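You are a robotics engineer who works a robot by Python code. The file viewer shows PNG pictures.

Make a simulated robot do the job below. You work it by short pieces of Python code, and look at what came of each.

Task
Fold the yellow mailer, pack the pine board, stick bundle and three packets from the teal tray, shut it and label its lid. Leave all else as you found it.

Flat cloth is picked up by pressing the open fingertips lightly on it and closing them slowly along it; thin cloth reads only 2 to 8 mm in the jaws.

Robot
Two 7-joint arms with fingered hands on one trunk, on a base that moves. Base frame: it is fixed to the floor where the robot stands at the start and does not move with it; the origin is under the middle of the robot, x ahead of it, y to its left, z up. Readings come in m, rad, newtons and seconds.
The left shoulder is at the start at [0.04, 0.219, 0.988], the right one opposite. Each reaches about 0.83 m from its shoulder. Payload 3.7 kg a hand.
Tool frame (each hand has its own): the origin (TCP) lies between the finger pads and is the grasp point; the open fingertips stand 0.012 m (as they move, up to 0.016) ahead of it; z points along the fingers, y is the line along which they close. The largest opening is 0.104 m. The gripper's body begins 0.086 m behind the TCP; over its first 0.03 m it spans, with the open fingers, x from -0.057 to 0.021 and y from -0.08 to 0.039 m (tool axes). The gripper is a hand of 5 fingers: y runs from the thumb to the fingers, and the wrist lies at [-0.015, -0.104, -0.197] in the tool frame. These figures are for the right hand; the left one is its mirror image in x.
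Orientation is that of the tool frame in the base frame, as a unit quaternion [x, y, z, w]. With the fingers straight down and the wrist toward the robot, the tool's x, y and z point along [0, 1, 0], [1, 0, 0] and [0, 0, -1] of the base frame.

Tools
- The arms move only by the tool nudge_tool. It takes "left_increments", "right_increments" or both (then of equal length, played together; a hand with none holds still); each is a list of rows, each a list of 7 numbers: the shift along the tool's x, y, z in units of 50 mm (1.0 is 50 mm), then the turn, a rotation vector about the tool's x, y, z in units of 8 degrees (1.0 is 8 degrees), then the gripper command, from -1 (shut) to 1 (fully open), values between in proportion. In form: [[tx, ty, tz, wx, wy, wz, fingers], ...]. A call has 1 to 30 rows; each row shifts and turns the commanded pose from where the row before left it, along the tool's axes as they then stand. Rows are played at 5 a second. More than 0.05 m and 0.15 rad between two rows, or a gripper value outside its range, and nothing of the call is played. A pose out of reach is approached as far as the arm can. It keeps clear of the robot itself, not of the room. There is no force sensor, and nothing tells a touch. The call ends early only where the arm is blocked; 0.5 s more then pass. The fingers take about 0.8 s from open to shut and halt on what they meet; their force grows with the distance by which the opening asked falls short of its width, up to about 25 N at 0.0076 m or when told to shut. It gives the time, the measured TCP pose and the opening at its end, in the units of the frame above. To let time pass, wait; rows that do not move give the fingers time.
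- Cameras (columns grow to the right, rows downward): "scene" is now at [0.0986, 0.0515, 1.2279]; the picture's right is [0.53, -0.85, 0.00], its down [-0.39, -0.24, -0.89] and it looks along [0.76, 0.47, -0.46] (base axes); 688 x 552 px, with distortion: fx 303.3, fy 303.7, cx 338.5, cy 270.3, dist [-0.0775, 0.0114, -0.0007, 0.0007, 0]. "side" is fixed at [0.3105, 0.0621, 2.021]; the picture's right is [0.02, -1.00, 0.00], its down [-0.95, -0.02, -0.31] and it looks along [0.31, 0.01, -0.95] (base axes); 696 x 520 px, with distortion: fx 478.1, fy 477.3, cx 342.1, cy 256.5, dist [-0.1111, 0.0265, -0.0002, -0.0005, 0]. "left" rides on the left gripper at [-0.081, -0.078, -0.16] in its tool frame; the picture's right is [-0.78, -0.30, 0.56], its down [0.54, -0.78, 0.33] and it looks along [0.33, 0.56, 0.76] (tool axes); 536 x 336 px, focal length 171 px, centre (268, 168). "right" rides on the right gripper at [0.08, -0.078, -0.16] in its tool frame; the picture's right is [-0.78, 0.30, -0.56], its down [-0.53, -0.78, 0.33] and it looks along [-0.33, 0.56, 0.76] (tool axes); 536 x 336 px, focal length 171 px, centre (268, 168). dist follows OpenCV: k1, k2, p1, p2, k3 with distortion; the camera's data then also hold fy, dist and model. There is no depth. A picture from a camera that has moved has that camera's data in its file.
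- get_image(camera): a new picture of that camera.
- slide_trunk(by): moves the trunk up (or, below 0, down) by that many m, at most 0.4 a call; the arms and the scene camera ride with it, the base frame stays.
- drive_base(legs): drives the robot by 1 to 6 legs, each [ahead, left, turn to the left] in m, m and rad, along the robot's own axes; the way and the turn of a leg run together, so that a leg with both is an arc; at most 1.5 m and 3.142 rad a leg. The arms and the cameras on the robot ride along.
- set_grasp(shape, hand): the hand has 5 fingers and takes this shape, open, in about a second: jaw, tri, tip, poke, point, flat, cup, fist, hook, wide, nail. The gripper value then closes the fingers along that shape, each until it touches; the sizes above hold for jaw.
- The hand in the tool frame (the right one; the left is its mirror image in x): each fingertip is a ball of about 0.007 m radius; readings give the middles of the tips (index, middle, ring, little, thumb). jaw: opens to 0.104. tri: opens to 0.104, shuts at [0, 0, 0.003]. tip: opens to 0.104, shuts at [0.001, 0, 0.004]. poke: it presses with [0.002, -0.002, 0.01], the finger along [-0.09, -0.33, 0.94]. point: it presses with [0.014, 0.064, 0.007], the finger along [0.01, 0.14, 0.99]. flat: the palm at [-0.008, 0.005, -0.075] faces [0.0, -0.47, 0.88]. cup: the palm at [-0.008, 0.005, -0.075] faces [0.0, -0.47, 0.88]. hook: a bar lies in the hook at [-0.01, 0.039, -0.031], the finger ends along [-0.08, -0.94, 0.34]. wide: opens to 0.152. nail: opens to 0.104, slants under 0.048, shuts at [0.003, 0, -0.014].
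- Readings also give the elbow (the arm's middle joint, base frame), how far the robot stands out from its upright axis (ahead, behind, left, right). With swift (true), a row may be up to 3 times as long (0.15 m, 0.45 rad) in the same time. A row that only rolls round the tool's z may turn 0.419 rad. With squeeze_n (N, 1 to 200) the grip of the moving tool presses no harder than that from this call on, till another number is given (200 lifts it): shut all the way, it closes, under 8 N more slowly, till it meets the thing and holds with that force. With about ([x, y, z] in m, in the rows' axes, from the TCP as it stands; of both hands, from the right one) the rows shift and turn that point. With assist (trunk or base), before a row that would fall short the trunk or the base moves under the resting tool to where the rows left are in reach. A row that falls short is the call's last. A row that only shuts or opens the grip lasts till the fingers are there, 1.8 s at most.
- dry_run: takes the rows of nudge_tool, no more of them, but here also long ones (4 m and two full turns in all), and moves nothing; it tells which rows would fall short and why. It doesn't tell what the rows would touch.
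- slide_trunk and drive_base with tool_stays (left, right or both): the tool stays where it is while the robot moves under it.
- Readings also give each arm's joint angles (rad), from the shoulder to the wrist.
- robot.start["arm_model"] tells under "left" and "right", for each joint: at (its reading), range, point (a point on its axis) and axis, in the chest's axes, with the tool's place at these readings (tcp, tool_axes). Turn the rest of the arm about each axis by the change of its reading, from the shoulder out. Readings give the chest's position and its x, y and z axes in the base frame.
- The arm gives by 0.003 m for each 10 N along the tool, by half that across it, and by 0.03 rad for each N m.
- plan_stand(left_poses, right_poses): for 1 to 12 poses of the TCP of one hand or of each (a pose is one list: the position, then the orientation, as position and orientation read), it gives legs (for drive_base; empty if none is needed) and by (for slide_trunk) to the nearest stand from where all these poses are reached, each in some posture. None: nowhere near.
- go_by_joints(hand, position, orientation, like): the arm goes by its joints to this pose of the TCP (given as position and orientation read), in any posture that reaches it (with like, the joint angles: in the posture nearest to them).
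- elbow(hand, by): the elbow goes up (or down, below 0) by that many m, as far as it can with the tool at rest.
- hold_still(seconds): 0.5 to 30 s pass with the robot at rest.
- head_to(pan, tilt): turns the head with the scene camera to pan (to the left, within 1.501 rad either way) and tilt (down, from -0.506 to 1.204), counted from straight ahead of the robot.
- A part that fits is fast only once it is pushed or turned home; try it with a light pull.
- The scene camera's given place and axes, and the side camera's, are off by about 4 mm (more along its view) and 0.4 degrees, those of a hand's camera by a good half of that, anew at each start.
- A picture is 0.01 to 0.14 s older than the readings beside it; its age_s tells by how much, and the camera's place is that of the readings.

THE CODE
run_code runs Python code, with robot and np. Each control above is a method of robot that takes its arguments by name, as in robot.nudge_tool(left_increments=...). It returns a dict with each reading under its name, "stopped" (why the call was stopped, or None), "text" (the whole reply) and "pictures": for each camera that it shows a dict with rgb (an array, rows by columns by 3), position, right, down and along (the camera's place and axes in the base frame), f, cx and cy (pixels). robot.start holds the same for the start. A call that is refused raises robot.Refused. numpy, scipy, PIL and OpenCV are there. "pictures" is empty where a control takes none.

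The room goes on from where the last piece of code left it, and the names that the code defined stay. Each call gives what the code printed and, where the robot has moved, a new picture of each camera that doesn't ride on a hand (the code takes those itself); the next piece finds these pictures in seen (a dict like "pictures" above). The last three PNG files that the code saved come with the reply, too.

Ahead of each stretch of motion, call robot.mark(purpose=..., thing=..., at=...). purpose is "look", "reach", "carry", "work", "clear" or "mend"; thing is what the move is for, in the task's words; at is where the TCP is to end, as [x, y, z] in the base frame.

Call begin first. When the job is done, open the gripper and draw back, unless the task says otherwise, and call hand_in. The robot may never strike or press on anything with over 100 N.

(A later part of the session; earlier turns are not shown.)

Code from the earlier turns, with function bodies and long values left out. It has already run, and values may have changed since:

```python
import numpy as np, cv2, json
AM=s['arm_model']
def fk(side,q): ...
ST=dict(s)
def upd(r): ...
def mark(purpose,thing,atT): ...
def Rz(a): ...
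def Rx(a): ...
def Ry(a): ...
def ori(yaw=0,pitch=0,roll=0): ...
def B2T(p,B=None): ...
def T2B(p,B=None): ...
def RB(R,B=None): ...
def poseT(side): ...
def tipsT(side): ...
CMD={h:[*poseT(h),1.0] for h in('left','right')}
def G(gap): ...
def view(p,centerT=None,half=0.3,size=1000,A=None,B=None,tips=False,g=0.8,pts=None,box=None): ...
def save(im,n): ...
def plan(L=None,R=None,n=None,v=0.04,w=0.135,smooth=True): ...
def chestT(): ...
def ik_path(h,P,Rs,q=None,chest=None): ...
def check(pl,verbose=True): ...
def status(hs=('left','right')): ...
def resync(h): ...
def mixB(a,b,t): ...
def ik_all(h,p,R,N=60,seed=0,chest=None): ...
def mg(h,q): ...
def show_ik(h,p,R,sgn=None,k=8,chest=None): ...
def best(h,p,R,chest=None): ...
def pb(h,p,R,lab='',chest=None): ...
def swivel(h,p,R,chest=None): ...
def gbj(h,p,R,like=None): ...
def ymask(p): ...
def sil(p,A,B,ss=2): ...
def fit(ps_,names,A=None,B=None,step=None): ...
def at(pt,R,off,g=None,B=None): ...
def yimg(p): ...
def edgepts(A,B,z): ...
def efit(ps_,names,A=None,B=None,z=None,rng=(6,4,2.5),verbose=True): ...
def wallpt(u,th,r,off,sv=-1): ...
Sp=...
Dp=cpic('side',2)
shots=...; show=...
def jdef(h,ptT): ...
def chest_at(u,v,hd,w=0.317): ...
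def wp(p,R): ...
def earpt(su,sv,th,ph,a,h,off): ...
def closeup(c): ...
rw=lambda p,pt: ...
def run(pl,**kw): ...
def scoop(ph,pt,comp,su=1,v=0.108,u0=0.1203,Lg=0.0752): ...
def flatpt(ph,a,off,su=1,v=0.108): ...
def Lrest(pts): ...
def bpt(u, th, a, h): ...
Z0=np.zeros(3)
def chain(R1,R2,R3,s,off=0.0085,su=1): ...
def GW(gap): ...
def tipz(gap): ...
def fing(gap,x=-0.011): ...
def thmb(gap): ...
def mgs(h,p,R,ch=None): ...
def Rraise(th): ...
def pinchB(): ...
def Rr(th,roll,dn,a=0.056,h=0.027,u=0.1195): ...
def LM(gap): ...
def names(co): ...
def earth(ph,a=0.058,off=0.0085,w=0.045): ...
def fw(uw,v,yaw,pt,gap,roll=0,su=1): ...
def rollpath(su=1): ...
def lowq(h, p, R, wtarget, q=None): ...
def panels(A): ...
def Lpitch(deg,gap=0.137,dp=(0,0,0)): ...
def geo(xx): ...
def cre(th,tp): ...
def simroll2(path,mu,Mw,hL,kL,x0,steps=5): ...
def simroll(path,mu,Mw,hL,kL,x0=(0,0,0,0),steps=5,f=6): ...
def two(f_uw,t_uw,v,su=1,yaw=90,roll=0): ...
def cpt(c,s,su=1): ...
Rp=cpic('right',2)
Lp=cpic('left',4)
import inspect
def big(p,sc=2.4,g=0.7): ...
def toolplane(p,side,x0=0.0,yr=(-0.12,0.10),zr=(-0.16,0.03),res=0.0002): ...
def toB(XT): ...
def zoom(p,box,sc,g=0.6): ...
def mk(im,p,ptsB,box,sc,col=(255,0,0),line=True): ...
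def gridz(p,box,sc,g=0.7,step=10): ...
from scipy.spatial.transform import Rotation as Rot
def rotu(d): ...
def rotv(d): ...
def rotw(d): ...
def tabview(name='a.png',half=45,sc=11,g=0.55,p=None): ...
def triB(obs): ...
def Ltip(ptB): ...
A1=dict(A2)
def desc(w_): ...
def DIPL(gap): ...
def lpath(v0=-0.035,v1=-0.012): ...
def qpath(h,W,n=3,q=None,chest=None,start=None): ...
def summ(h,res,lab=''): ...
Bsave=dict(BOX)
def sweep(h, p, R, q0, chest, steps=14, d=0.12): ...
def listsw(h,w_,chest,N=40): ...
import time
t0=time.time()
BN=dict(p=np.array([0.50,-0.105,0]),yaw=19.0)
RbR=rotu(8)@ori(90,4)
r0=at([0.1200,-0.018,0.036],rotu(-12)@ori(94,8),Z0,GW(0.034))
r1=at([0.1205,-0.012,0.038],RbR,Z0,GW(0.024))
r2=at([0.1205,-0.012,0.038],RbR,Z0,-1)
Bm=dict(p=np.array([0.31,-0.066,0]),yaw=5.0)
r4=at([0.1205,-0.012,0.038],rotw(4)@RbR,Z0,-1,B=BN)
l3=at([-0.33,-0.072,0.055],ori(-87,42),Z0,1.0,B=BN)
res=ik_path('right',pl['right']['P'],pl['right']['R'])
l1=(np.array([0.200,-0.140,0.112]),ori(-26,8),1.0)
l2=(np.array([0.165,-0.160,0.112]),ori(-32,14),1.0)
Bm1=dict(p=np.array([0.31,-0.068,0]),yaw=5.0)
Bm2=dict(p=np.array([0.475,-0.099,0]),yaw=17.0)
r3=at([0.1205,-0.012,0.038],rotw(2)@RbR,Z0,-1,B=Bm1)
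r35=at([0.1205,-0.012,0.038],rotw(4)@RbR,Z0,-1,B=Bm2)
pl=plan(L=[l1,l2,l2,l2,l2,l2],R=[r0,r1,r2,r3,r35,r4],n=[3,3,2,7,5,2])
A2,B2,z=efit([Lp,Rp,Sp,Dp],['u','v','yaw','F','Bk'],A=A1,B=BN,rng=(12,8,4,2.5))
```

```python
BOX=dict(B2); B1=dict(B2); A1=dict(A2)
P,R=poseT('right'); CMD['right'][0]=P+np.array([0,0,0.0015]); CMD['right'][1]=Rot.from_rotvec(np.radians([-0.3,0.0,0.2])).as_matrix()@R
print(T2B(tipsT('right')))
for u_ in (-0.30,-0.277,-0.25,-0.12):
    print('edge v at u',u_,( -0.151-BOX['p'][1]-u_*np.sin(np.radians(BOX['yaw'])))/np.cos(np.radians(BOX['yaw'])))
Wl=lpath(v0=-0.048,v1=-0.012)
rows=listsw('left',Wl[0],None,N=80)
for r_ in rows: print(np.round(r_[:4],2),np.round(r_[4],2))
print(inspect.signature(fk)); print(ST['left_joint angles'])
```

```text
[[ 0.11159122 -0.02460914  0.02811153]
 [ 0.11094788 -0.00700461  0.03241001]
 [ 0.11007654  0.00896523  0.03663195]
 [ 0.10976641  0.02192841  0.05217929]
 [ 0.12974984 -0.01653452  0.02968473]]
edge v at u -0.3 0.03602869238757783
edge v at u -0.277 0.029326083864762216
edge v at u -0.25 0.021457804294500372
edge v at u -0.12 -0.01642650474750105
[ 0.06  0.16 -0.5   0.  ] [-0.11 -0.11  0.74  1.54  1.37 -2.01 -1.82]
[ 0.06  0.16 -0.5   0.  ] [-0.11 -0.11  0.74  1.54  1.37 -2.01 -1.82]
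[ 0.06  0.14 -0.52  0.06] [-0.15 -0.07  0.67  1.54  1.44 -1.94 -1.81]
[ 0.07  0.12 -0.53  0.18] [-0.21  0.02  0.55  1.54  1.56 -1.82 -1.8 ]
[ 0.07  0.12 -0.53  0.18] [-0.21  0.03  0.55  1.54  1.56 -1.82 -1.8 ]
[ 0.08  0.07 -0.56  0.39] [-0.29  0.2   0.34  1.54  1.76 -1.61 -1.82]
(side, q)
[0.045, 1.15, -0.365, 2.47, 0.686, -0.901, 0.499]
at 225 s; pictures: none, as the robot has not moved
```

```python
def fkT(h,q):
    r_=fk(h,np.array(q)); cp,cR=chestT()
    return r_
r_=fk('left',np.array(ST['left_joint angles'])); print([np.shape(x) for x in r_]); print(r_[0]); print(poseT('left')[0])
cands=[]
for q0 in ([-0.29,0.2,0.34,1.54,1.76,-1.61,-1.82],[-0.33,0.4,0.1,1.54,2.0,-1.35,-1.87],[-0.3,0.6,-0.2,1.54,2.3,-1.15,-2.0]):
    q=ik_path('left',np.array([Wl[0][0]]*3),np.array([Wl[0][1]]*3),q=np.array(q0))[-1]
    print(np.round(q[0],2),np.round(q[2],2)); cands.append(q[0])
    res,_=qpath('left',Wl[1:],q=q[0],start=Wl[0]); Q=summ('left',res)
    print(np.round(Q[::6,4:],2).tolist())
```

```text
[(3,), (3, 3), (7, 3), (7, 3)]
[ 0.36609823  0.18524781 -0.26810088]
[ 0.16599331 -0.15891441  0.1111    ]
[-0.29  0.2   0.34  1.54  1.76 -1.61 -1.82] [ 0.07 -0.56  0.08]
 left err 0.0001 margins [0.88 0.31 2.17 0.52 1.11 0.38 1.04] |q6|min 1.29 elbow u [0.07 0.17] v max -0.40 w [0.06 0.08] wrist w min -0.06 qend [ 0.22 -0.05 -0.4   1.94  0.59 -1.61 -0.68]
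[[1.76, -1.62, -1.87], [1.7, -1.57, -1.93], [1.69, -1.53, -1.67], [1.56, -1.44, -1.37], [1.4, -1.37, -1.23], [1.32, -1.29, -1.22], [0.86, -1.41, -0.86], [0.63, -1.58, -0.7]]
[-0.34  0.42  0.1   1.54  2.   -1.38 -1.89] [ 0.01 -0.56  0.1 ]
 left err 0.0001 margins [0.84 0.58 1.95 0.52 0.86 0.57 0.98] |q6|min 0.97 elbow u [0.01 0.09] v max -0.36 w [0.07 0.1 ] wrist w min -0.06 qend [ 0.35  0.19 -0.62  1.94  0.76 -1.42 -0.45]
[[2.0, -1.4, -1.94], [1.95, -1.36, -1.98], [1.93, -1.26, -1.74], [1.77, -1.11, -1.4], [1.59, -1.03, -1.2], [1.49, -0.97, -1.16], [0.99, -1.16, -0.66], [0.79, -1.38, -0.47]]
[-0.33  0.65 -0.17  1.54  2.29 -1.17 -2.04] [-0.05 -0.55  0.14]
 left err 0.0002 margins [0.85 0.82 1.61 0.52 0.58 0.75 0.86] |q6|min 0.57 elbow u [-0.06  0.02] v max -0.31 w [0.1  0.14] wrist w min -0.06 qend [ 0.6   0.43 -0.95  1.94  0.91 -1.16 -0.2 ]
[[2.28, -1.2, -2.07], [2.23, -1.17, -2.09], [2.22, -1.02, -1.89], [2.07, -0.78, -1.55], [1.86, -0.65, -1.27], [1.75, -0.6, -1.19], [1.09, -0.81, -0.42], [0.93, -1.1, -0.22]]
at 225 s; pictures: none, as the robot has not moved
```

```python
def fkT(h,q):
    p_,R_,_,_=fk(h,np.array(q)); cp,cR=chestT()
    return cp+cR@p_, cR@R_
print(fkT('left',ST['left_joint angles'])[0])
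qa=np.array(ST['left_joint angles']); qb=cands[1]
for t in np.linspace(0,1,11):
    p_,R_=fkT('left',qa+(qb-qa)*t)
    pts={'mid':LM(0.15),'little':np.array([0.05,0.08,-0.035]),'thumb':thmb(0.15),'cam':np.array([-0.081,-0.078,-0.16])}
    print(round(t,1),{k:np.round(p_+R_@v_,3).tolist() for k,v_ in pts.items()}, 'box mid',np.round(T2B(p_+R_@LM(0.15)),3))
```

```text
[ 0.16766536 -0.15937264  0.11173952]
0.0 {'mid': [0.199, -0.088, 0.143], 'little': [0.162, -0.074, 0.165], 'thumb': [0.124, -0.23, 0.105], 'cam': [0.176, -0.299, 0.249]} box mid [-0.282  0.096  0.143]
0.1 {'mid': [0.192, -0.089, 0.105], 'little': [0.157, -0.071, 0.128], 'thumb': [0.106, -0.227, 0.082], 'cam': [0.162, -0.29, 0.227]} box mid [-0.289  0.097  0.105]
0.2 {'mid': [0.19, -0.097, 0.07], 'little': [0.158, -0.074, 0.093], 'thumb': [0.091, -0.228, 0.058], 'cam': [0.146, -0.286, 0.206]} box mid [-0.294  0.091  0.07 ]
0.3 {'mid': [0.192, -0.11, 0.04], 'little': [0.162, -0.083, 0.061], 'thumb': [0.08, -0.231, 0.035], 'cam': [0.128, -0.286, 0.186]} box mid [-0.295  0.077  0.04 ]
0.4 {'mid': [0.198, -0.128, 0.017], 'little': [0.17, -0.097, 0.035], 'thumb': [0.074, -0.236, 0.011], 'cam': [0.109, -0.289, 0.166]} box mid [-0.294  0.059  0.017]
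0.5 {'mid': [0.206, -0.147, 0.001], 'little': [0.181, -0.113, 0.017], 'thumb': [0.072, -0.241, -0.014], 'cam': [0.09, -0.295, 0.144]} box mid [-0.292  0.038  0.001]
0.6 {'mid': [0.215, -0.167, -0.008], 'little': [0.191, -0.131, 0.006], 'thumb': [0.075, -0.248, -0.038], 'cam': [0.071, -0.304, 0.12]} box mid [-0.289  0.016 -0.008]
0.7 {'mid': [0.222, -0.185, -0.01], 'little': [0.199, -0.148, 0.003], 'thumb': [0.082, -0.254, -0.061], 'cam': [0.054, -0.317, 0.091]} box mid [-0.287 -0.003 -0.01 ]
0.8 {'mid': [0.226, -0.201, -0.007], 'little': [0.203, -0.164, 0.006], 'thumb': [0.093, -0.26, -0.083], 'cam': [0.041, -0.333, 0.059]} box mid [-0.288 -0.019 -0.007]
0.9 {'mid': [0.225, -0.214, -0.001], 'little': [0.2, -0.179, 0.012], 'thumb': [0.105, -0.265, -0.101], 'cam': [0.035, -0.353, 0.023]} box mid [-0.293 -0.032 -0.001]
1.0 {'mid': [0.219, -0.226, 0.005], 'little': [0.19, -0.194, 0.019], 'thumb': [0.115, -0.268, -0.116], 'cam': [0.036, -0.376, -0.015]} box mid [-0.302 -0.042  0.005]
at 225 s; pictures: none, as the robot has not moved
```

```python
for (u_,v_,w_,pt) in ((-0.315,-0.075,0.075,46),(-0.315,-0.075,0.095,44),(-0.31,-0.065,0.085,46)):
    rd=at([u_,v_+0.011,w_],ori(-90,pt),DIPL(0.15),1.0)
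    q=ik_path('left',np.array([rd[0]]*4),np.array([rd[1]]*4),q=cands[1].copy())[-1]; qb=q[0]
    print((u_,v_,w_),np.round(qb,2),np.round(q[2],2))
    out=[]
    for t in np.linspace(0,1,11):
        p_,R_=fkT('left',qa+(qb-qa)*t)
        X=np.array([p_+R_@v for v in (LM(0.15),np.array([0.05,0.08,-0.035]),np.array([0.028,0.083,-0.012]),thmb(0.15))])
        out.append((np.round(X[0],3).tolist(),np.round(X[3][1:],3).tolist()))
    print(out)
    res,_=qpath('left',Wl[1:],q=qb,start=rd); summ('left',res)
```

```text
(-0.315, -0.075, 0.075) [-0.51  0.49  0.2   1.84  2.02 -1.32 -1.73] [-0.02 -0.6   0.13]
[([0.199, -0.088, 0.143], [-0.23, 0.105]), ([0.2, -0.097, 0.111], [-0.234, 0.086]), ([0.204, -0.111, 0.083], [-0.241, 0.067]), ([0.21, -0.129, 0.061], [-0.248, 0.049]), ([0.217, -0.149, 0.045], [-0.256, 0.031]), ([0.225, -0.17, 0.035], [-0.264, 0.014]), ([0.232, -0.19, 0.033], [-0.272, -0.003]), ([0.235, -0.209, 0.036], [-0.279, -0.019]), ([0.234, -0.225, 0.044], [-0.285, -0.033]), ([0.227, -0.238, 0.054], [-0.29, -0.044]), ([0.215, -0.251, 0.064], [-0.293, -0.053])]
 left err 0.0002 margins [0.68 0.59 1.94 0.52 0.85 0.57 0.97] |q6|min 0.97 elbow u [-0.01  0.09] v max -0.36 w [0.07 0.12] wrist w min -0.06 qend [ 0.36  0.19 -0.62  1.94  0.77 -1.42 -0.45]
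(-0.315, -0.075, 0.095) [-0.54  0.52  0.23  1.94  2.01 -1.28 -1.64] [-0.03 -0.61  0.14]
[([0.199, -0.088, 0.143], [-0.23, 0.105]), ([0.202, -0.099, 0.114], [-0.236, 0.088]), ([0.207, -0.114, 0.089], [-0.243, 0.072]), ([0.214, -0.132, 0.07], [-0.251, 0.056]), ([0.221, -0.152, 0.056], [-0.259, 0.04]), ([0.229, -0.172, 0.049], [-0.267, 0.025]), ([0.234, -0.192, 0.048], [-0.274, 0.011]), ([0.237, -0.21, 0.053], [-0.281, -0.002]), ([0.235, -0.225, 0.061], [-0.287, -0.013]), ([0.228, -0.239, 0.072], [-0.291, -0.022]), ([0.214, -0.251, 0.084], [-0.295, -0.029])]
 left err 0.0002 margins [0.65 0.59 1.94 0.52 0.85 0.58 0.97] |q6|min 0.96 elbow u [-0.02  0.09] v max -0.36 w [0.07 0.13] wrist w min -0.06 qend [ 0.36  0.2  -0.63  1.94  0.77 -1.42 -0.44]
(-0.31, -0.065, 0.085) [-0.48  0.5   0.19  1.86  2.02 -1.3  -1.68] [-0.02 -0.6   0.13]
[([0.199, -0.088, 0.143], [-0.23, 0.105]), ([0.2, -0.097, 0.113], [-0.234, 0.087]), ([0.204, -0.11, 0.086], [-0.24, 0.069]), ([0.211, -0.127, 0.065], [-0.246, 0.052]), ([0.219, -0.145, 0.051], [-0.253, 0.036]), ([0.227, -0.165, 0.042], [-0.26, 0.019]), ([0.233, -0.184, 0.041], [-0.266, 0.003]), ([0.236, -0.201, 0.044], [-0.272, -0.011]), ([0.236, -0.216, 0.053], [-0.277, -0.024]), ([0.229, -0.228, 0.063], [-0.28, -0.035]), ([0.217, -0.24, 0.074], [-0.282, -0.043])]
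 left err 0.0002 margins [0.7  0.59 1.94 0.52 0.85 0.57 0.97] |q6|min 0.97 elbow u [-0.01  0.09] v max -0.36 w [0.07 0.12] wrist w min -0.06 qend [ 0.36  0.19 -0.62  1.94  0.77 -1.42 -0.45]
at 225 s; pictures: none, as the robot has not moved
```

```python
rd=at([-0.315,-0.075+0.011,0.075],ori(-90,46),DIPL(0.15),1.0)
qb=ik_path('left',np.array([rd[0]]*4),np.array([rd[1]]*4),q=cands[1].copy())[-1][0]
mark('reach','left side flap of the mailer',Wl[2][0])
upd(robot.set_grasp(shape='wide',hand='left')); CMD['left'][2]=1.0
gbj('left',rd[0],rd[1],like=[float(x) for x in qb])
shots(3)
A2,B2,z=efit([Lp,Rp,Sp,Dp],['u','v','yaw','F','Bk','FL','BL','L1'],A=A1,B=B1,rng=(6,4,2.5))
show(A2,B2,'LS')
P,R=poseT('left'); print((tipsT('left')-P)@R); print(T2B(tipsT('left')))
```

```text
None
left T [ 0.1719 -0.2754 -0.0029] err mm [ 0.7 -0.7 -0.2] deg [0.  0.1 0. ] gap 0.1517 q [-0.508, 0.469, 0.208, 1.845, 2.004, -1.33, -1.716] elbow [-0.01 -0.61  0.13]
right T [ 0.6188 -0.0835  0.0336] err mm [ 1.3  0.6 -0.4] deg [ 0.3 -0.3 -0.2] gap 0.0041 q [0.742, 0.89, -0.798, 1.391, 1.836, -1.504, -1.726] elbow [ 0.81 -0.33  0.24]
efit [ 0.4973 -0.0982  0.    ] 15.7 z 0.0015 {'F': 84.6, 'Bk': 85.8, 'FL': 98.8, 'BL': 87.5, 'L1': -1.8} n [398, 299, 365, 350] med 0.88
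[[-6.60e-03  8.19e-02 -1.38e-02]
 [ 1.16e-02  8.31e-02 -1.37e-02]
 [ 2.69e-02  8.26e-02 -1.68e-02]
 [ 4.62e-02  7.75e-02 -3.77e-02]
 [ 1.00e-04 -8.42e-02 -1.55e-02]]
[[-0.31369674 -0.08249122  0.06555177]
 [-0.31279397 -0.06429138  0.06635227]
 [-0.31537248 -0.04899264  0.06815496]
 [-0.33394263 -0.0297008   0.07903084]
 [-0.43041859 -0.07576427 -0.05263346]]
at 229 s; pictures: scene, side, a.png, b.png
```

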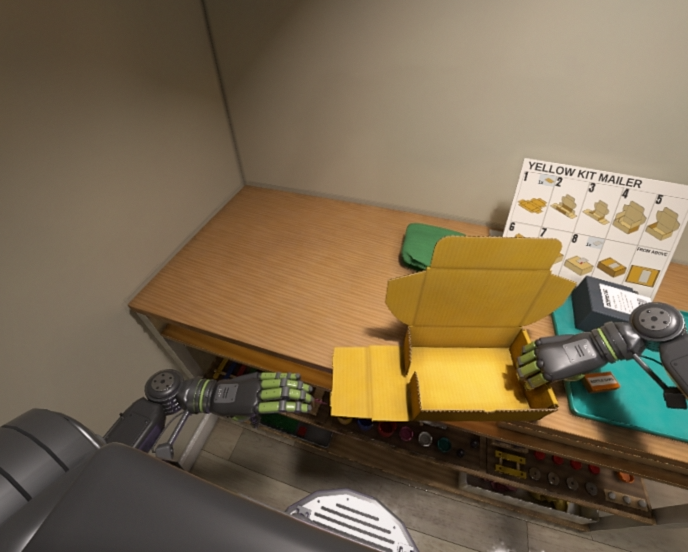

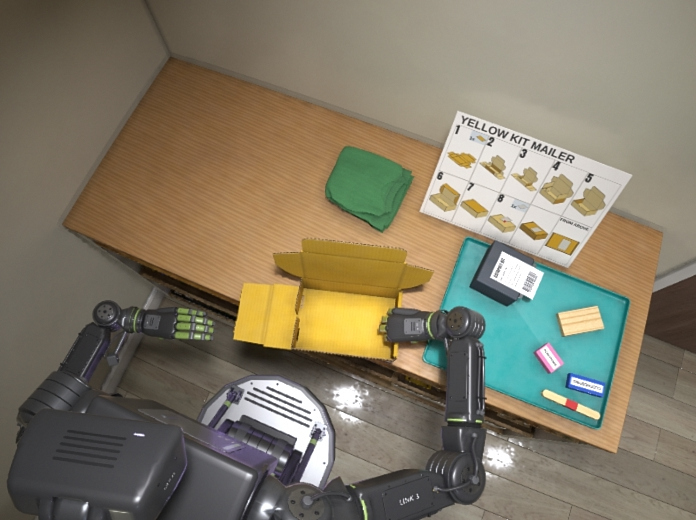

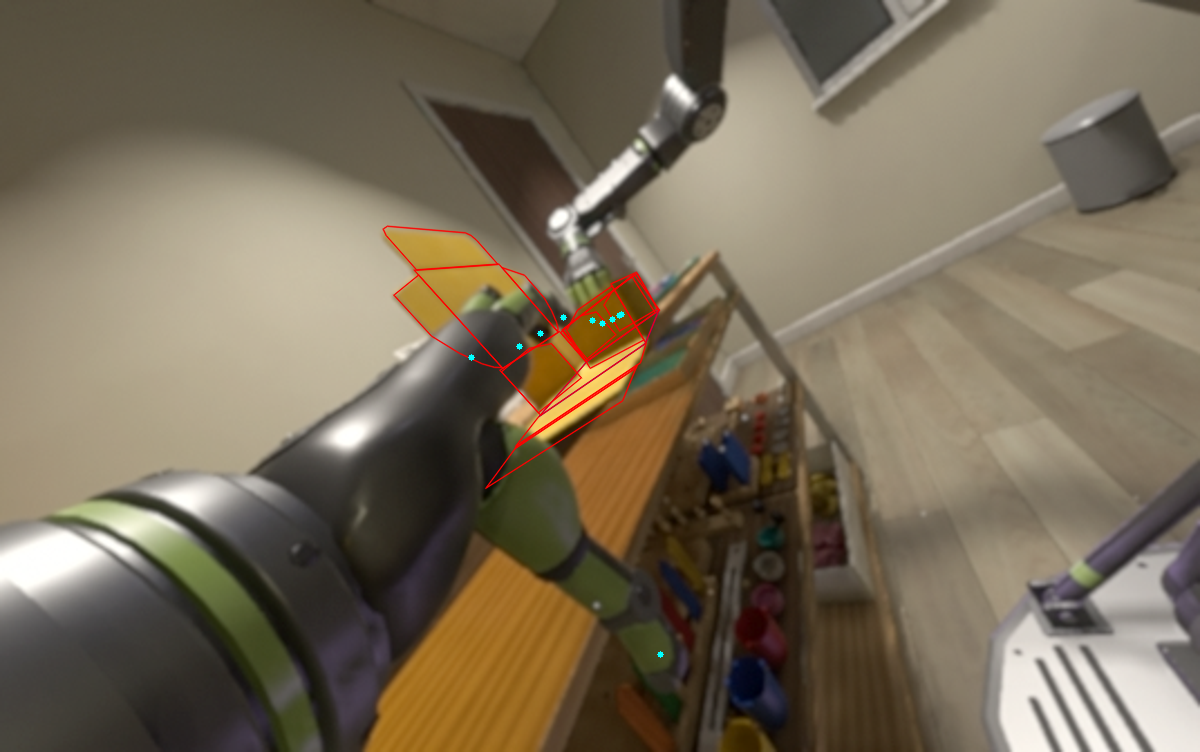

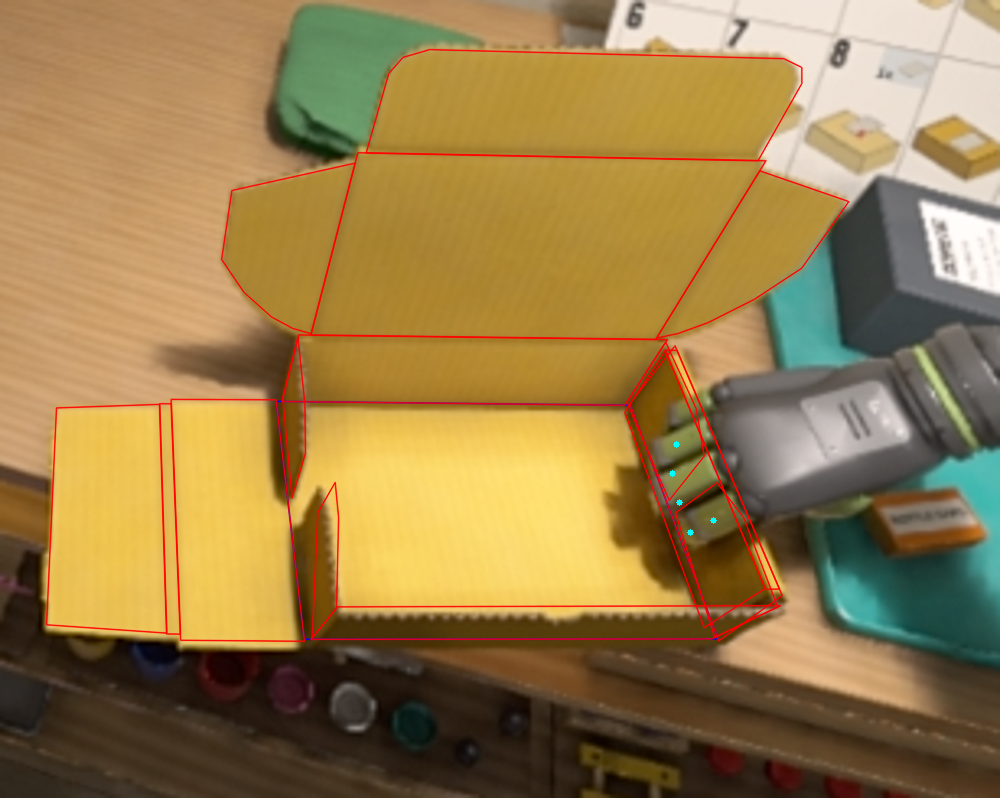

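```python
Wl=lpath(v0=-0.048,v1=-0.012)
mark('work','left side flap of the mailer',Wl[5][0])
ra=at([0.1165,-0.014,0.032],ori(92,3),Z0,GW(0.040))
rb=at([0.1145,-0.014,0.0065],ori(90,2),Z0,GW(0.040))
L_=[Wl[0],Wl[1],Wl[2],Wl[3],Wl[4],Wl[5]]
for w_ in L_: desc(w_)
pl=plan(L=L_,R=[ra,rb,rb,rb,rb,rb],n=[3,3,2,2,2,2]); 
for i in range(3): pl['right']['rows'][i][6]=GW(0.040)
check(pl)
run(pl)
shots(3)
A2=dict(A1); A2.update(L1=38,L2=3,L3=3)
A2,B2,z=efit([Lp,Rp,Sp,Dp],['u','v','yaw','F','Bk','L1','L2'],A=A2,B=B1,rng=(10,6,4,2.5))
show(A2,B2,'LRS')
print(T2B(tipsT('right'))); print(T2B(tipsT('left')))
```

```text
[-0.349 -0.053 -0.064] pitch 48.0 gap 0.15 fing [-0.302 -0.042  0.005] thumb [-0.413 -0.053 -0.116] wrist [-0.565 -0.038 -0.01 ]
[-0.338 -0.048 -0.103] pitch 50.0 gap 0.15 fing [-0.294 -0.037 -0.032] thumb [-0.401 -0.048 -0.157] wrist [-0.555 -0.033 -0.056]
[-0.299 -0.048 -0.105] pitch 50.0 gap 0.15 fing [-0.255 -0.037 -0.034] thumb [-0.362 -0.048 -0.159] wrist [-0.516 -0.033 -0.058]
[-0.299 -0.048 -0.081] pitch 49.9 gap 0.15 fing [-0.255 -0.037 -0.011] thumb [-0.361 -0.048 -0.135] wrist [-0.516 -0.033 -0.034]
[-0.296 -0.047 -0.042] pitch 49.3 gap 0.147 fing [-0.251 -0.036  0.026] thumb [-0.357 -0.047 -0.096] wrist [-0.513 -0.032  0.007]
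[-0.278 -0.042  0.003] pitch 48.7 gap 0.145 fing [-0.233 -0.031  0.069] thumb [-0.338 -0.042 -0.049] wrist [-0.494 -0.027  0.055]
left 14 rows; ik err 0.0002 q end [-0.31  0.37  0.03  1.81  1.89 -1.23 -1.62] elbow min u,w -0.01 0.083 max v -0.533 wrist min u,w -0.039 -0.058
right 14 rows; ik err 0.0002 q end [ 0.77  0.83 -0.87  1.35  1.74 -1.48 -1.56] elbow min u,w 0.798 0.228 max v -0.313 wrist min u,w 0.714 0.2
dry: every row is in reach
TEXT: ["left joints allow a turn about the tool's z of: [4.363, -1.571]", "right joints allow a turn about the tool's z of: [2.967, -1.92]"]
left T [ 2.427e-01 -2.205e-01  2.000e-04] err mm [ 0.5 -0.4 -3. ] deg [ 0.3  0.1 -0. ] gap 0.1458 q [-0.304, 0.368, 0.03, 1.806, 1.878, -1.23, -1.625] elbow [ 0.02 -0.56  0.09]
right T [ 0.612  -0.0829  0.0135] err mm [1.2 0.2 7. ] deg [-0.2  0.9 -0.3] gap 0.0406 q [0.77, 0.829, -0.845, 1.342, 1.758, -1.499, -1.559] elbow [ 0.8  -0.31  0.23]
efit [ 0.4979 -0.1001  0.    ] 15.71 z 0.0015 {'F': 87.8, 'Bk': 85.3, 'L1': 33.8, 'L2': 3.8} n [364, 270, 366, 351] med 0.94
[[ 0.08855764 -0.01972911  0.01204726]
 [ 0.08931807 -0.00433212  0.01183623]
 [ 0.08833365  0.01376851  0.01452103]
 [ 0.08633903  0.02905825  0.02726408]
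 [ 0.14611353 -0.01269102  0.00907323]]
[[-0.23352339 -0.04884286  0.06607612]
 [-0.23318901 -0.03184611  0.06668326]
 [-0.23565374 -0.01616159  0.07000757]
 [-0.2539269   0.00139986  0.08004235]
 [-0.3393368  -0.04302645 -0.05284125]]
at 233 s; pictures: scene, side, a.png, b.png, c.png
```

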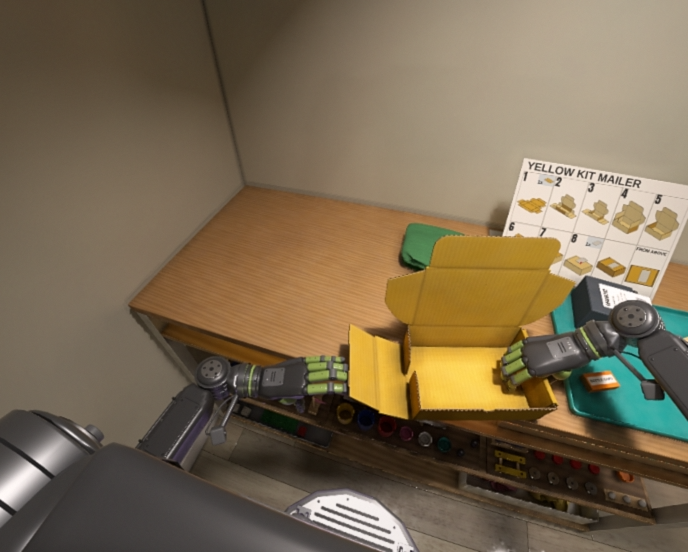

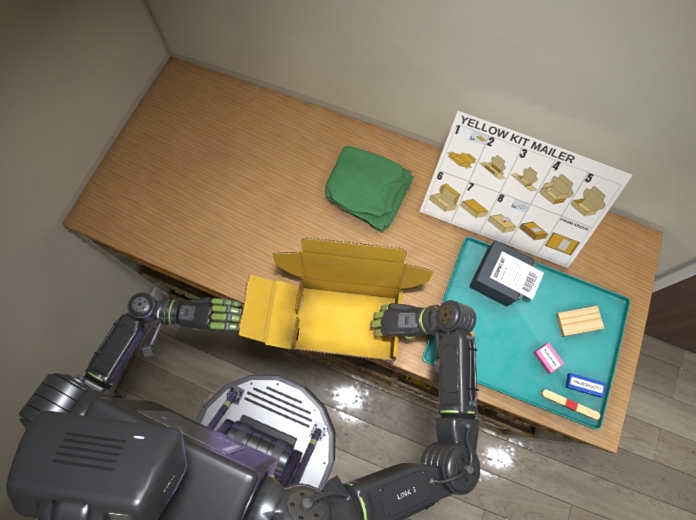

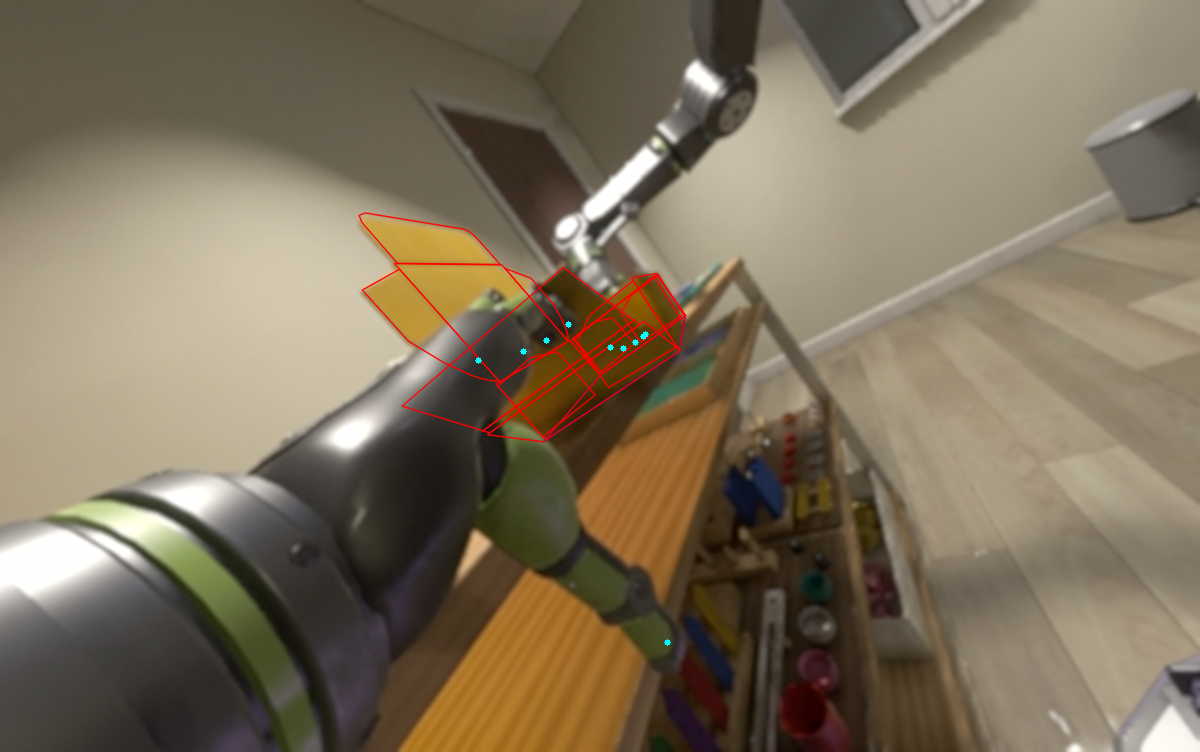

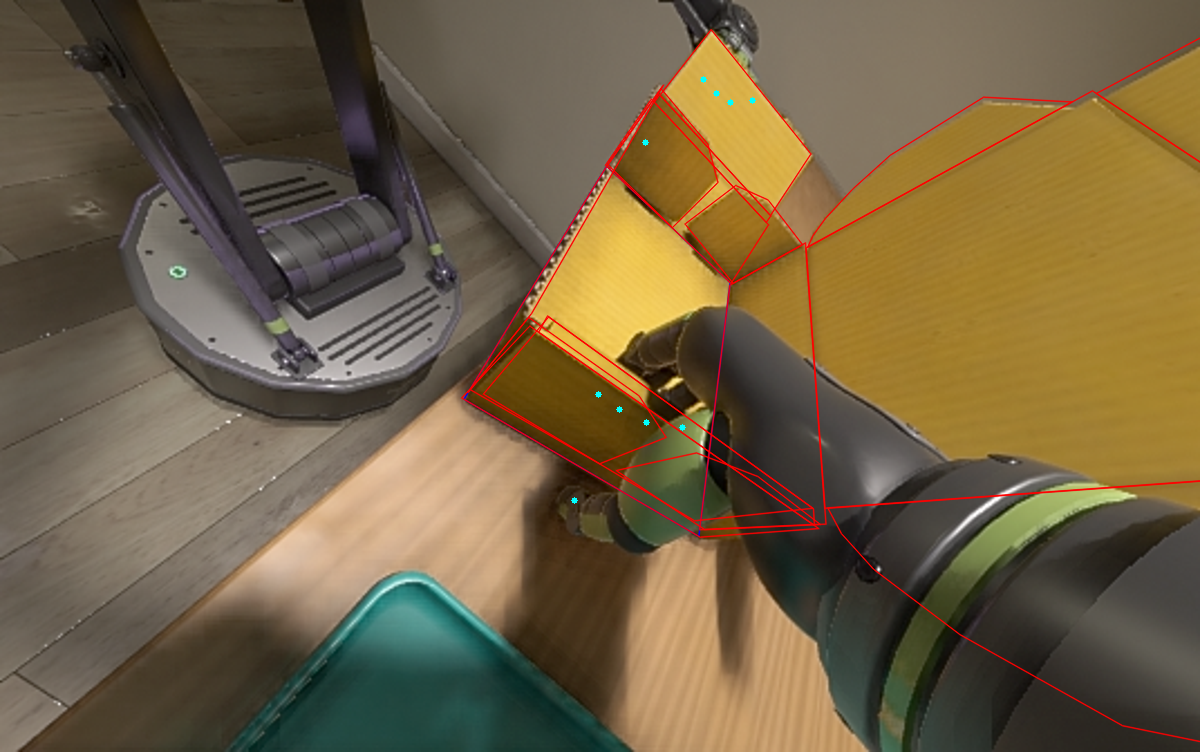

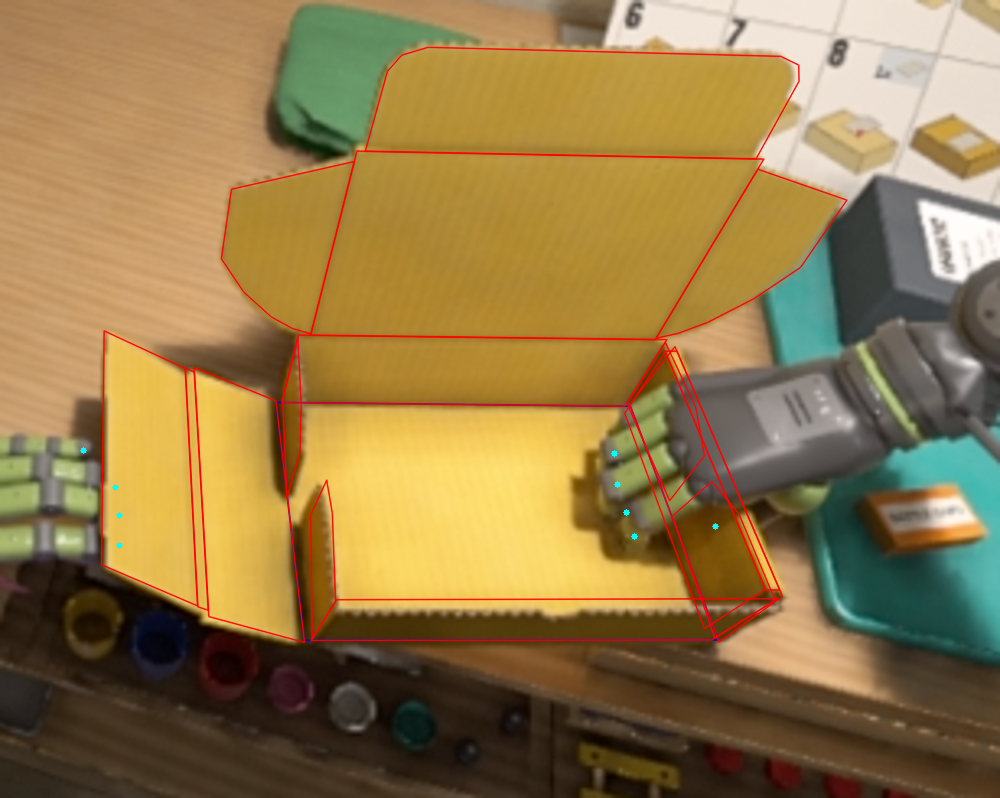

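```python
BOX=dict(p=np.array([0.4976,-0.1006,0]),yaw=15.9); B1=dict(BOX)
Wl=lpath(v0=-0.048,v1=-0.012)
up=lambda w_,d: (w_[0]+np.array([0,0,d]),w_[1],w_[2])
L_=[up(w_,0.002) for w_ in Wl[6:12]]
for w_ in L_: desc(w_)
mark('work','left side wall of the mailer',L_[-1][0])
pl=plan(L=L_,n=[2,2,2,2,3,3]); check(pl)
run(pl)
shots(3)
A2=dict(A1); A2.update(L1=90,L2=35,L3=35,BL=90)
A2,B2,z=efit([Lp,Rp,Sp,Dp],['u','v','yaw','F','Bk','L1','L2','L3'],A=A2,B=B1,rng=(10,6,4,2.5))
show(A2,B2,'LRS')
print(T2B(tipsT('left')))
```

```text
[-0.246 -0.036  0.043] pitch 48.0 gap 0.142 fing [-0.2   -0.025  0.106] thumb [-0.306 -0.036 -0.009] wrist [-0.462 -0.021  0.097]
[-0.209 -0.027  0.066] pitch 47.4 gap 0.14 fing [-0.162 -0.016  0.127] thumb [-0.267 -0.027  0.015] wrist [-0.424 -0.012  0.122]
[-0.177 -0.019  0.075] pitch 47.0 gap 0.138 fing [-0.13  -0.008  0.135] thumb [-0.235 -0.019  0.025] wrist [-0.392 -0.004  0.133]
[-0.156 -0.014  0.09 ] pitch 48.0 gap 0.115 fing [-0.113 -0.003  0.138] thumb [-0.2   -0.014  0.043] wrist [-0.372  0.001  0.145]
[-0.12  -0.012  0.095] pitch 53.3 gap 0.076 fing [-0.088 -0.001  0.128] thumb [-0.143 -0.012  0.057] wrist [-0.34   0.003  0.13 ]
[-0.109 -0.012  0.084] pitch 41.6 gap 0.074 fing [-0.072 -0.001  0.108] thumb [-0.139 -0.012  0.051] wrist [-0.317  0.003  0.162]
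left 14 rows; ik err 0.0002 q end [ 0.09  0.22 -0.36  1.94  1.31 -1.01 -0.98] elbow min u,w 0.021 0.07 max v -0.44 wrist min u,w 0.03 0.055
dry: every row is in reach
TEXT: ["left joints allow a turn about the tool's z of: [4.887, -0.873]"]
left T [ 0.3948 -0.141   0.0845] err mm [-1.6  0.9  1. ] deg [ 0.1 -0.3 -0.1] gap 0.0772 q [0.108, 0.243, -0.389, 1.937, 1.33, -0.981, -0.967] elbow [ 0.07 -0.43  0.07]
efit [ 0.4978 -0.1024  0.    ] 15.77 z 0.0015 {'F': 88.1, 'Bk': 84.9, 'L1': 90.1, 'L2': -10.4, 'L3': 81.5} n [404, 310, 380, 327] med 0.89
[[-0.07418467 -0.01666349  0.11094497]
 [-0.07388173  0.00053616  0.11092905]
 [-0.0758748   0.01713869  0.11557057]
 [-0.08549504  0.03225044  0.12452299]
 [-0.14201391 -0.01108436  0.0513361 ]]
at 236 s; pictures: scene, side, a.png, b.png, c.png
```

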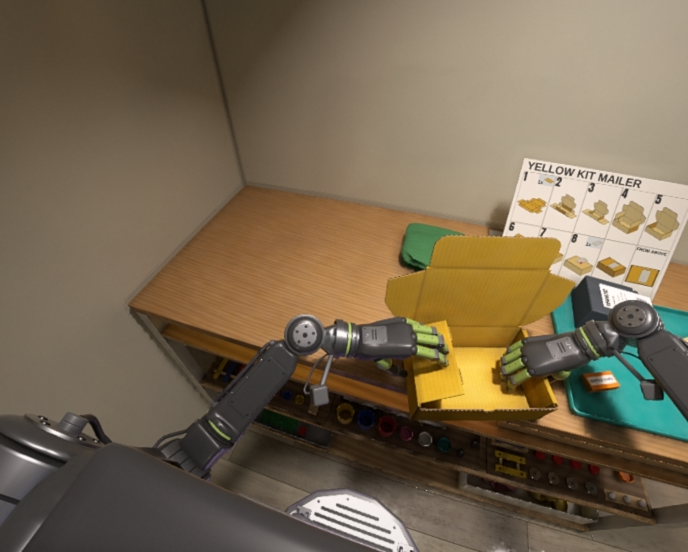

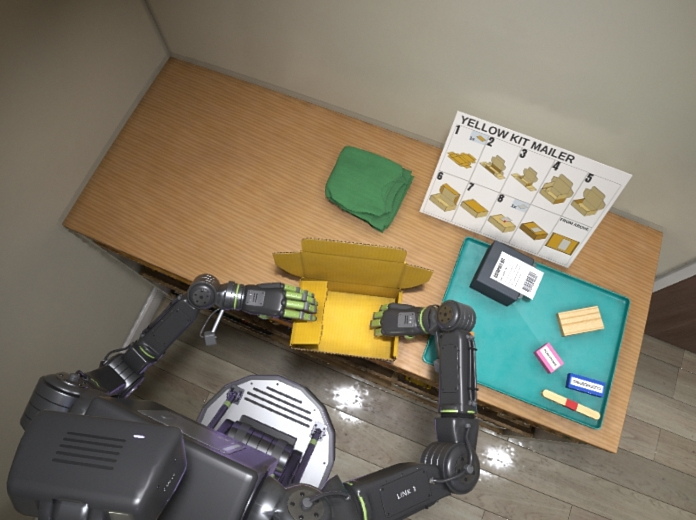

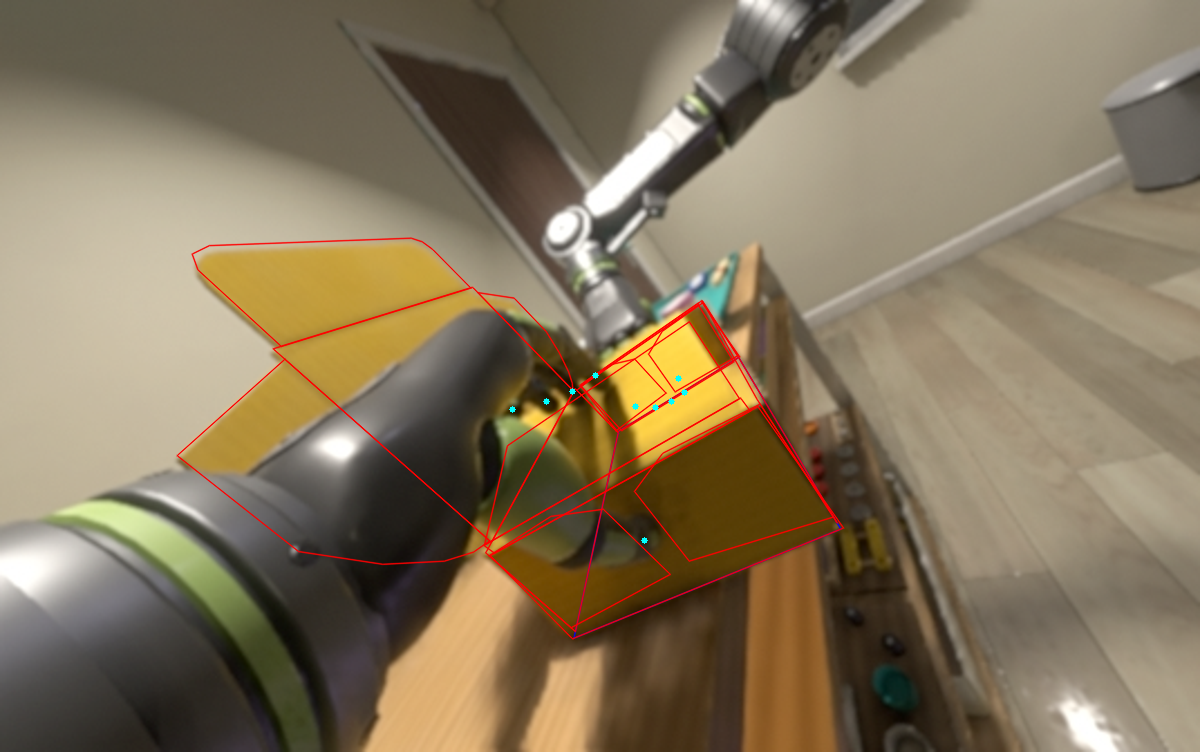

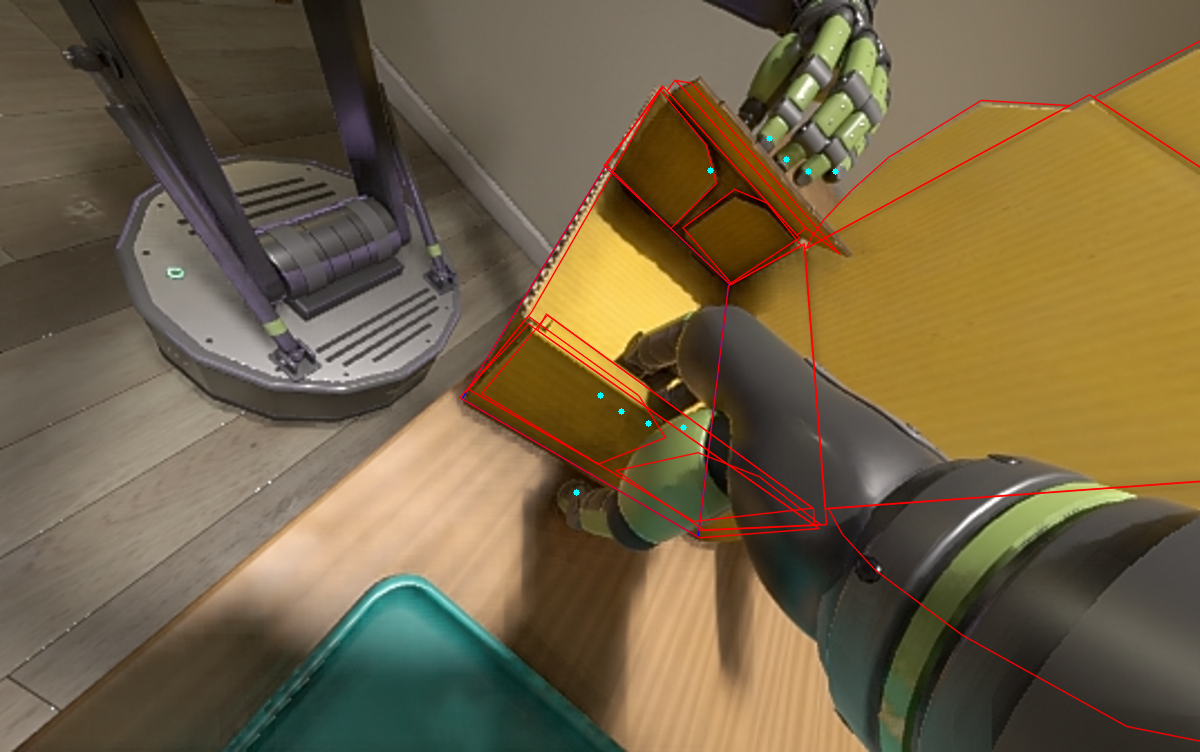

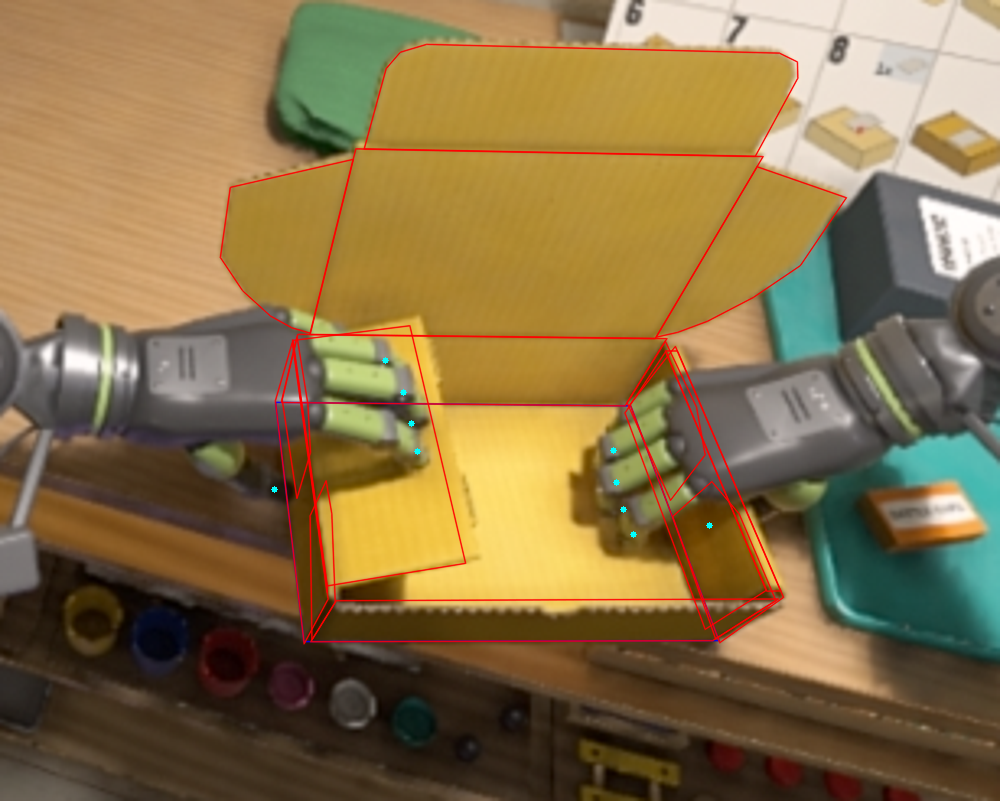

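```python
def rolled(w_,deg):
    p_,R_,g_=w_; gap=(g_+1)/2*0.152
    piv=p_+R_@np.array([0.011,0,0.004])
    Q=rotw(BOX['yaw'])@rotu(-deg)@rotw(-BOX['yaw'])
    return (piv+Q@(p_-piv),Q@R_,g_)
L_=[Wl[12],Wl[13],rolled(Wl[14],3),rolled(Wl[15],8),rolled(Wl[16],13)]
fin=at([-0.1200,-0.012,0.036],rotu(-14)@ori(-90,6),Z0,-1)
L_.append(fin)
for w_ in L_: desc(w_)
mark('work','left inner wall of the mailer',fin[0])
pl=plan(L=L_,n=[3,2,2,2,2,2]); check(pl)
run(pl,squeeze_n=19)
shots(3)
A2=dict(A1); A2.update(L1=90,L2=65,L3=115,BL=90,FL=90)
A2,B2,z=efit([Lp,Rp,Sp,Dp],['u','v','yaw','F','Bk'],A=A2,B=B1,rng=(6,4,2.5))
show(A2,B2,'LRS')
print(T2B(tipsT('left')))
```

```text
[-0.104 -0.012  0.069] pitch 29.1 gap 0.066 fing [-0.066 -0.001  0.083] thumb [-0.136 -0.012  0.045] wrist [-0.291  0.003  0.191]
[-0.104 -0.012  0.059] pitch 19.6 gap 0.056 fing [-0.068 -0.001  0.064] thumb [-0.135 -0.012  0.042] wrist [-0.268  0.003  0.21 ]
[-0.107 -0.012  0.051] pitch 11.6 gap 0.044 fing [-0.078 -0.001  0.049] thumb [-0.134 -0.012  0.04 ] wrist [-0.249  0.012  0.222]
[-0.113 -0.011  0.045] pitch 6.7 gap 0.03 fing [-0.09  -0.001  0.039] thumb [-0.134 -0.013  0.037] wrist [-0.239  0.029  0.224]
[-0.118 -0.011  0.041] pitch 5.9 gap 0.019 fing [-0.101 -0.001  0.034] thumb [-0.134 -0.012  0.035] wrist [-0.242  0.045  0.218]
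[-0.12  -0.012  0.036] pitch 5.8 gap 0.0 fing [-0.113 -0.002  0.03 ] thumb [-0.127 -0.013  0.032] wrist [-0.244  0.047  0.212]
left 13 rows; ik err 0.0002 q end [ 0.42  0.18 -0.57  1.77  0.99 -1.47 -0.43] elbow min u,w 0.067 0.076 max v -0.341 wrist min u,w 0.191 0.162
dry: every row is in reach
TEXT: ["left joints allow a turn about the tool's z of: [2.793, -1.571]"]
left T [ 0.387  -0.1444  0.0354] err mm [ 1.5  0.6 -0.6] deg [ 0.2 -0.2 -0.1] gap 0.0304 q [0.456, 0.223, -0.623, 1.77, 1.031, -1.426, -0.401] elbow [ 0.07 -0.33  0.11]
efit [ 0.4966 -0.1026  0.    ] 15.74 z 0.0015 {'F': 88.8, 'Bk': 85.4} n [297, 249, 382, 313] med 0.9
[[-0.09715483 -0.01841874  0.03577886]
 [-0.09551763 -0.00117345  0.03263727]
 [-0.089651    0.01466293  0.03259841]
 [-0.09538578  0.03312286  0.03889709]
 [-0.13324303 -0.01333069  0.03347157]]
at 240 s; pictures: scene, side, a.png, b.png, c.png
```

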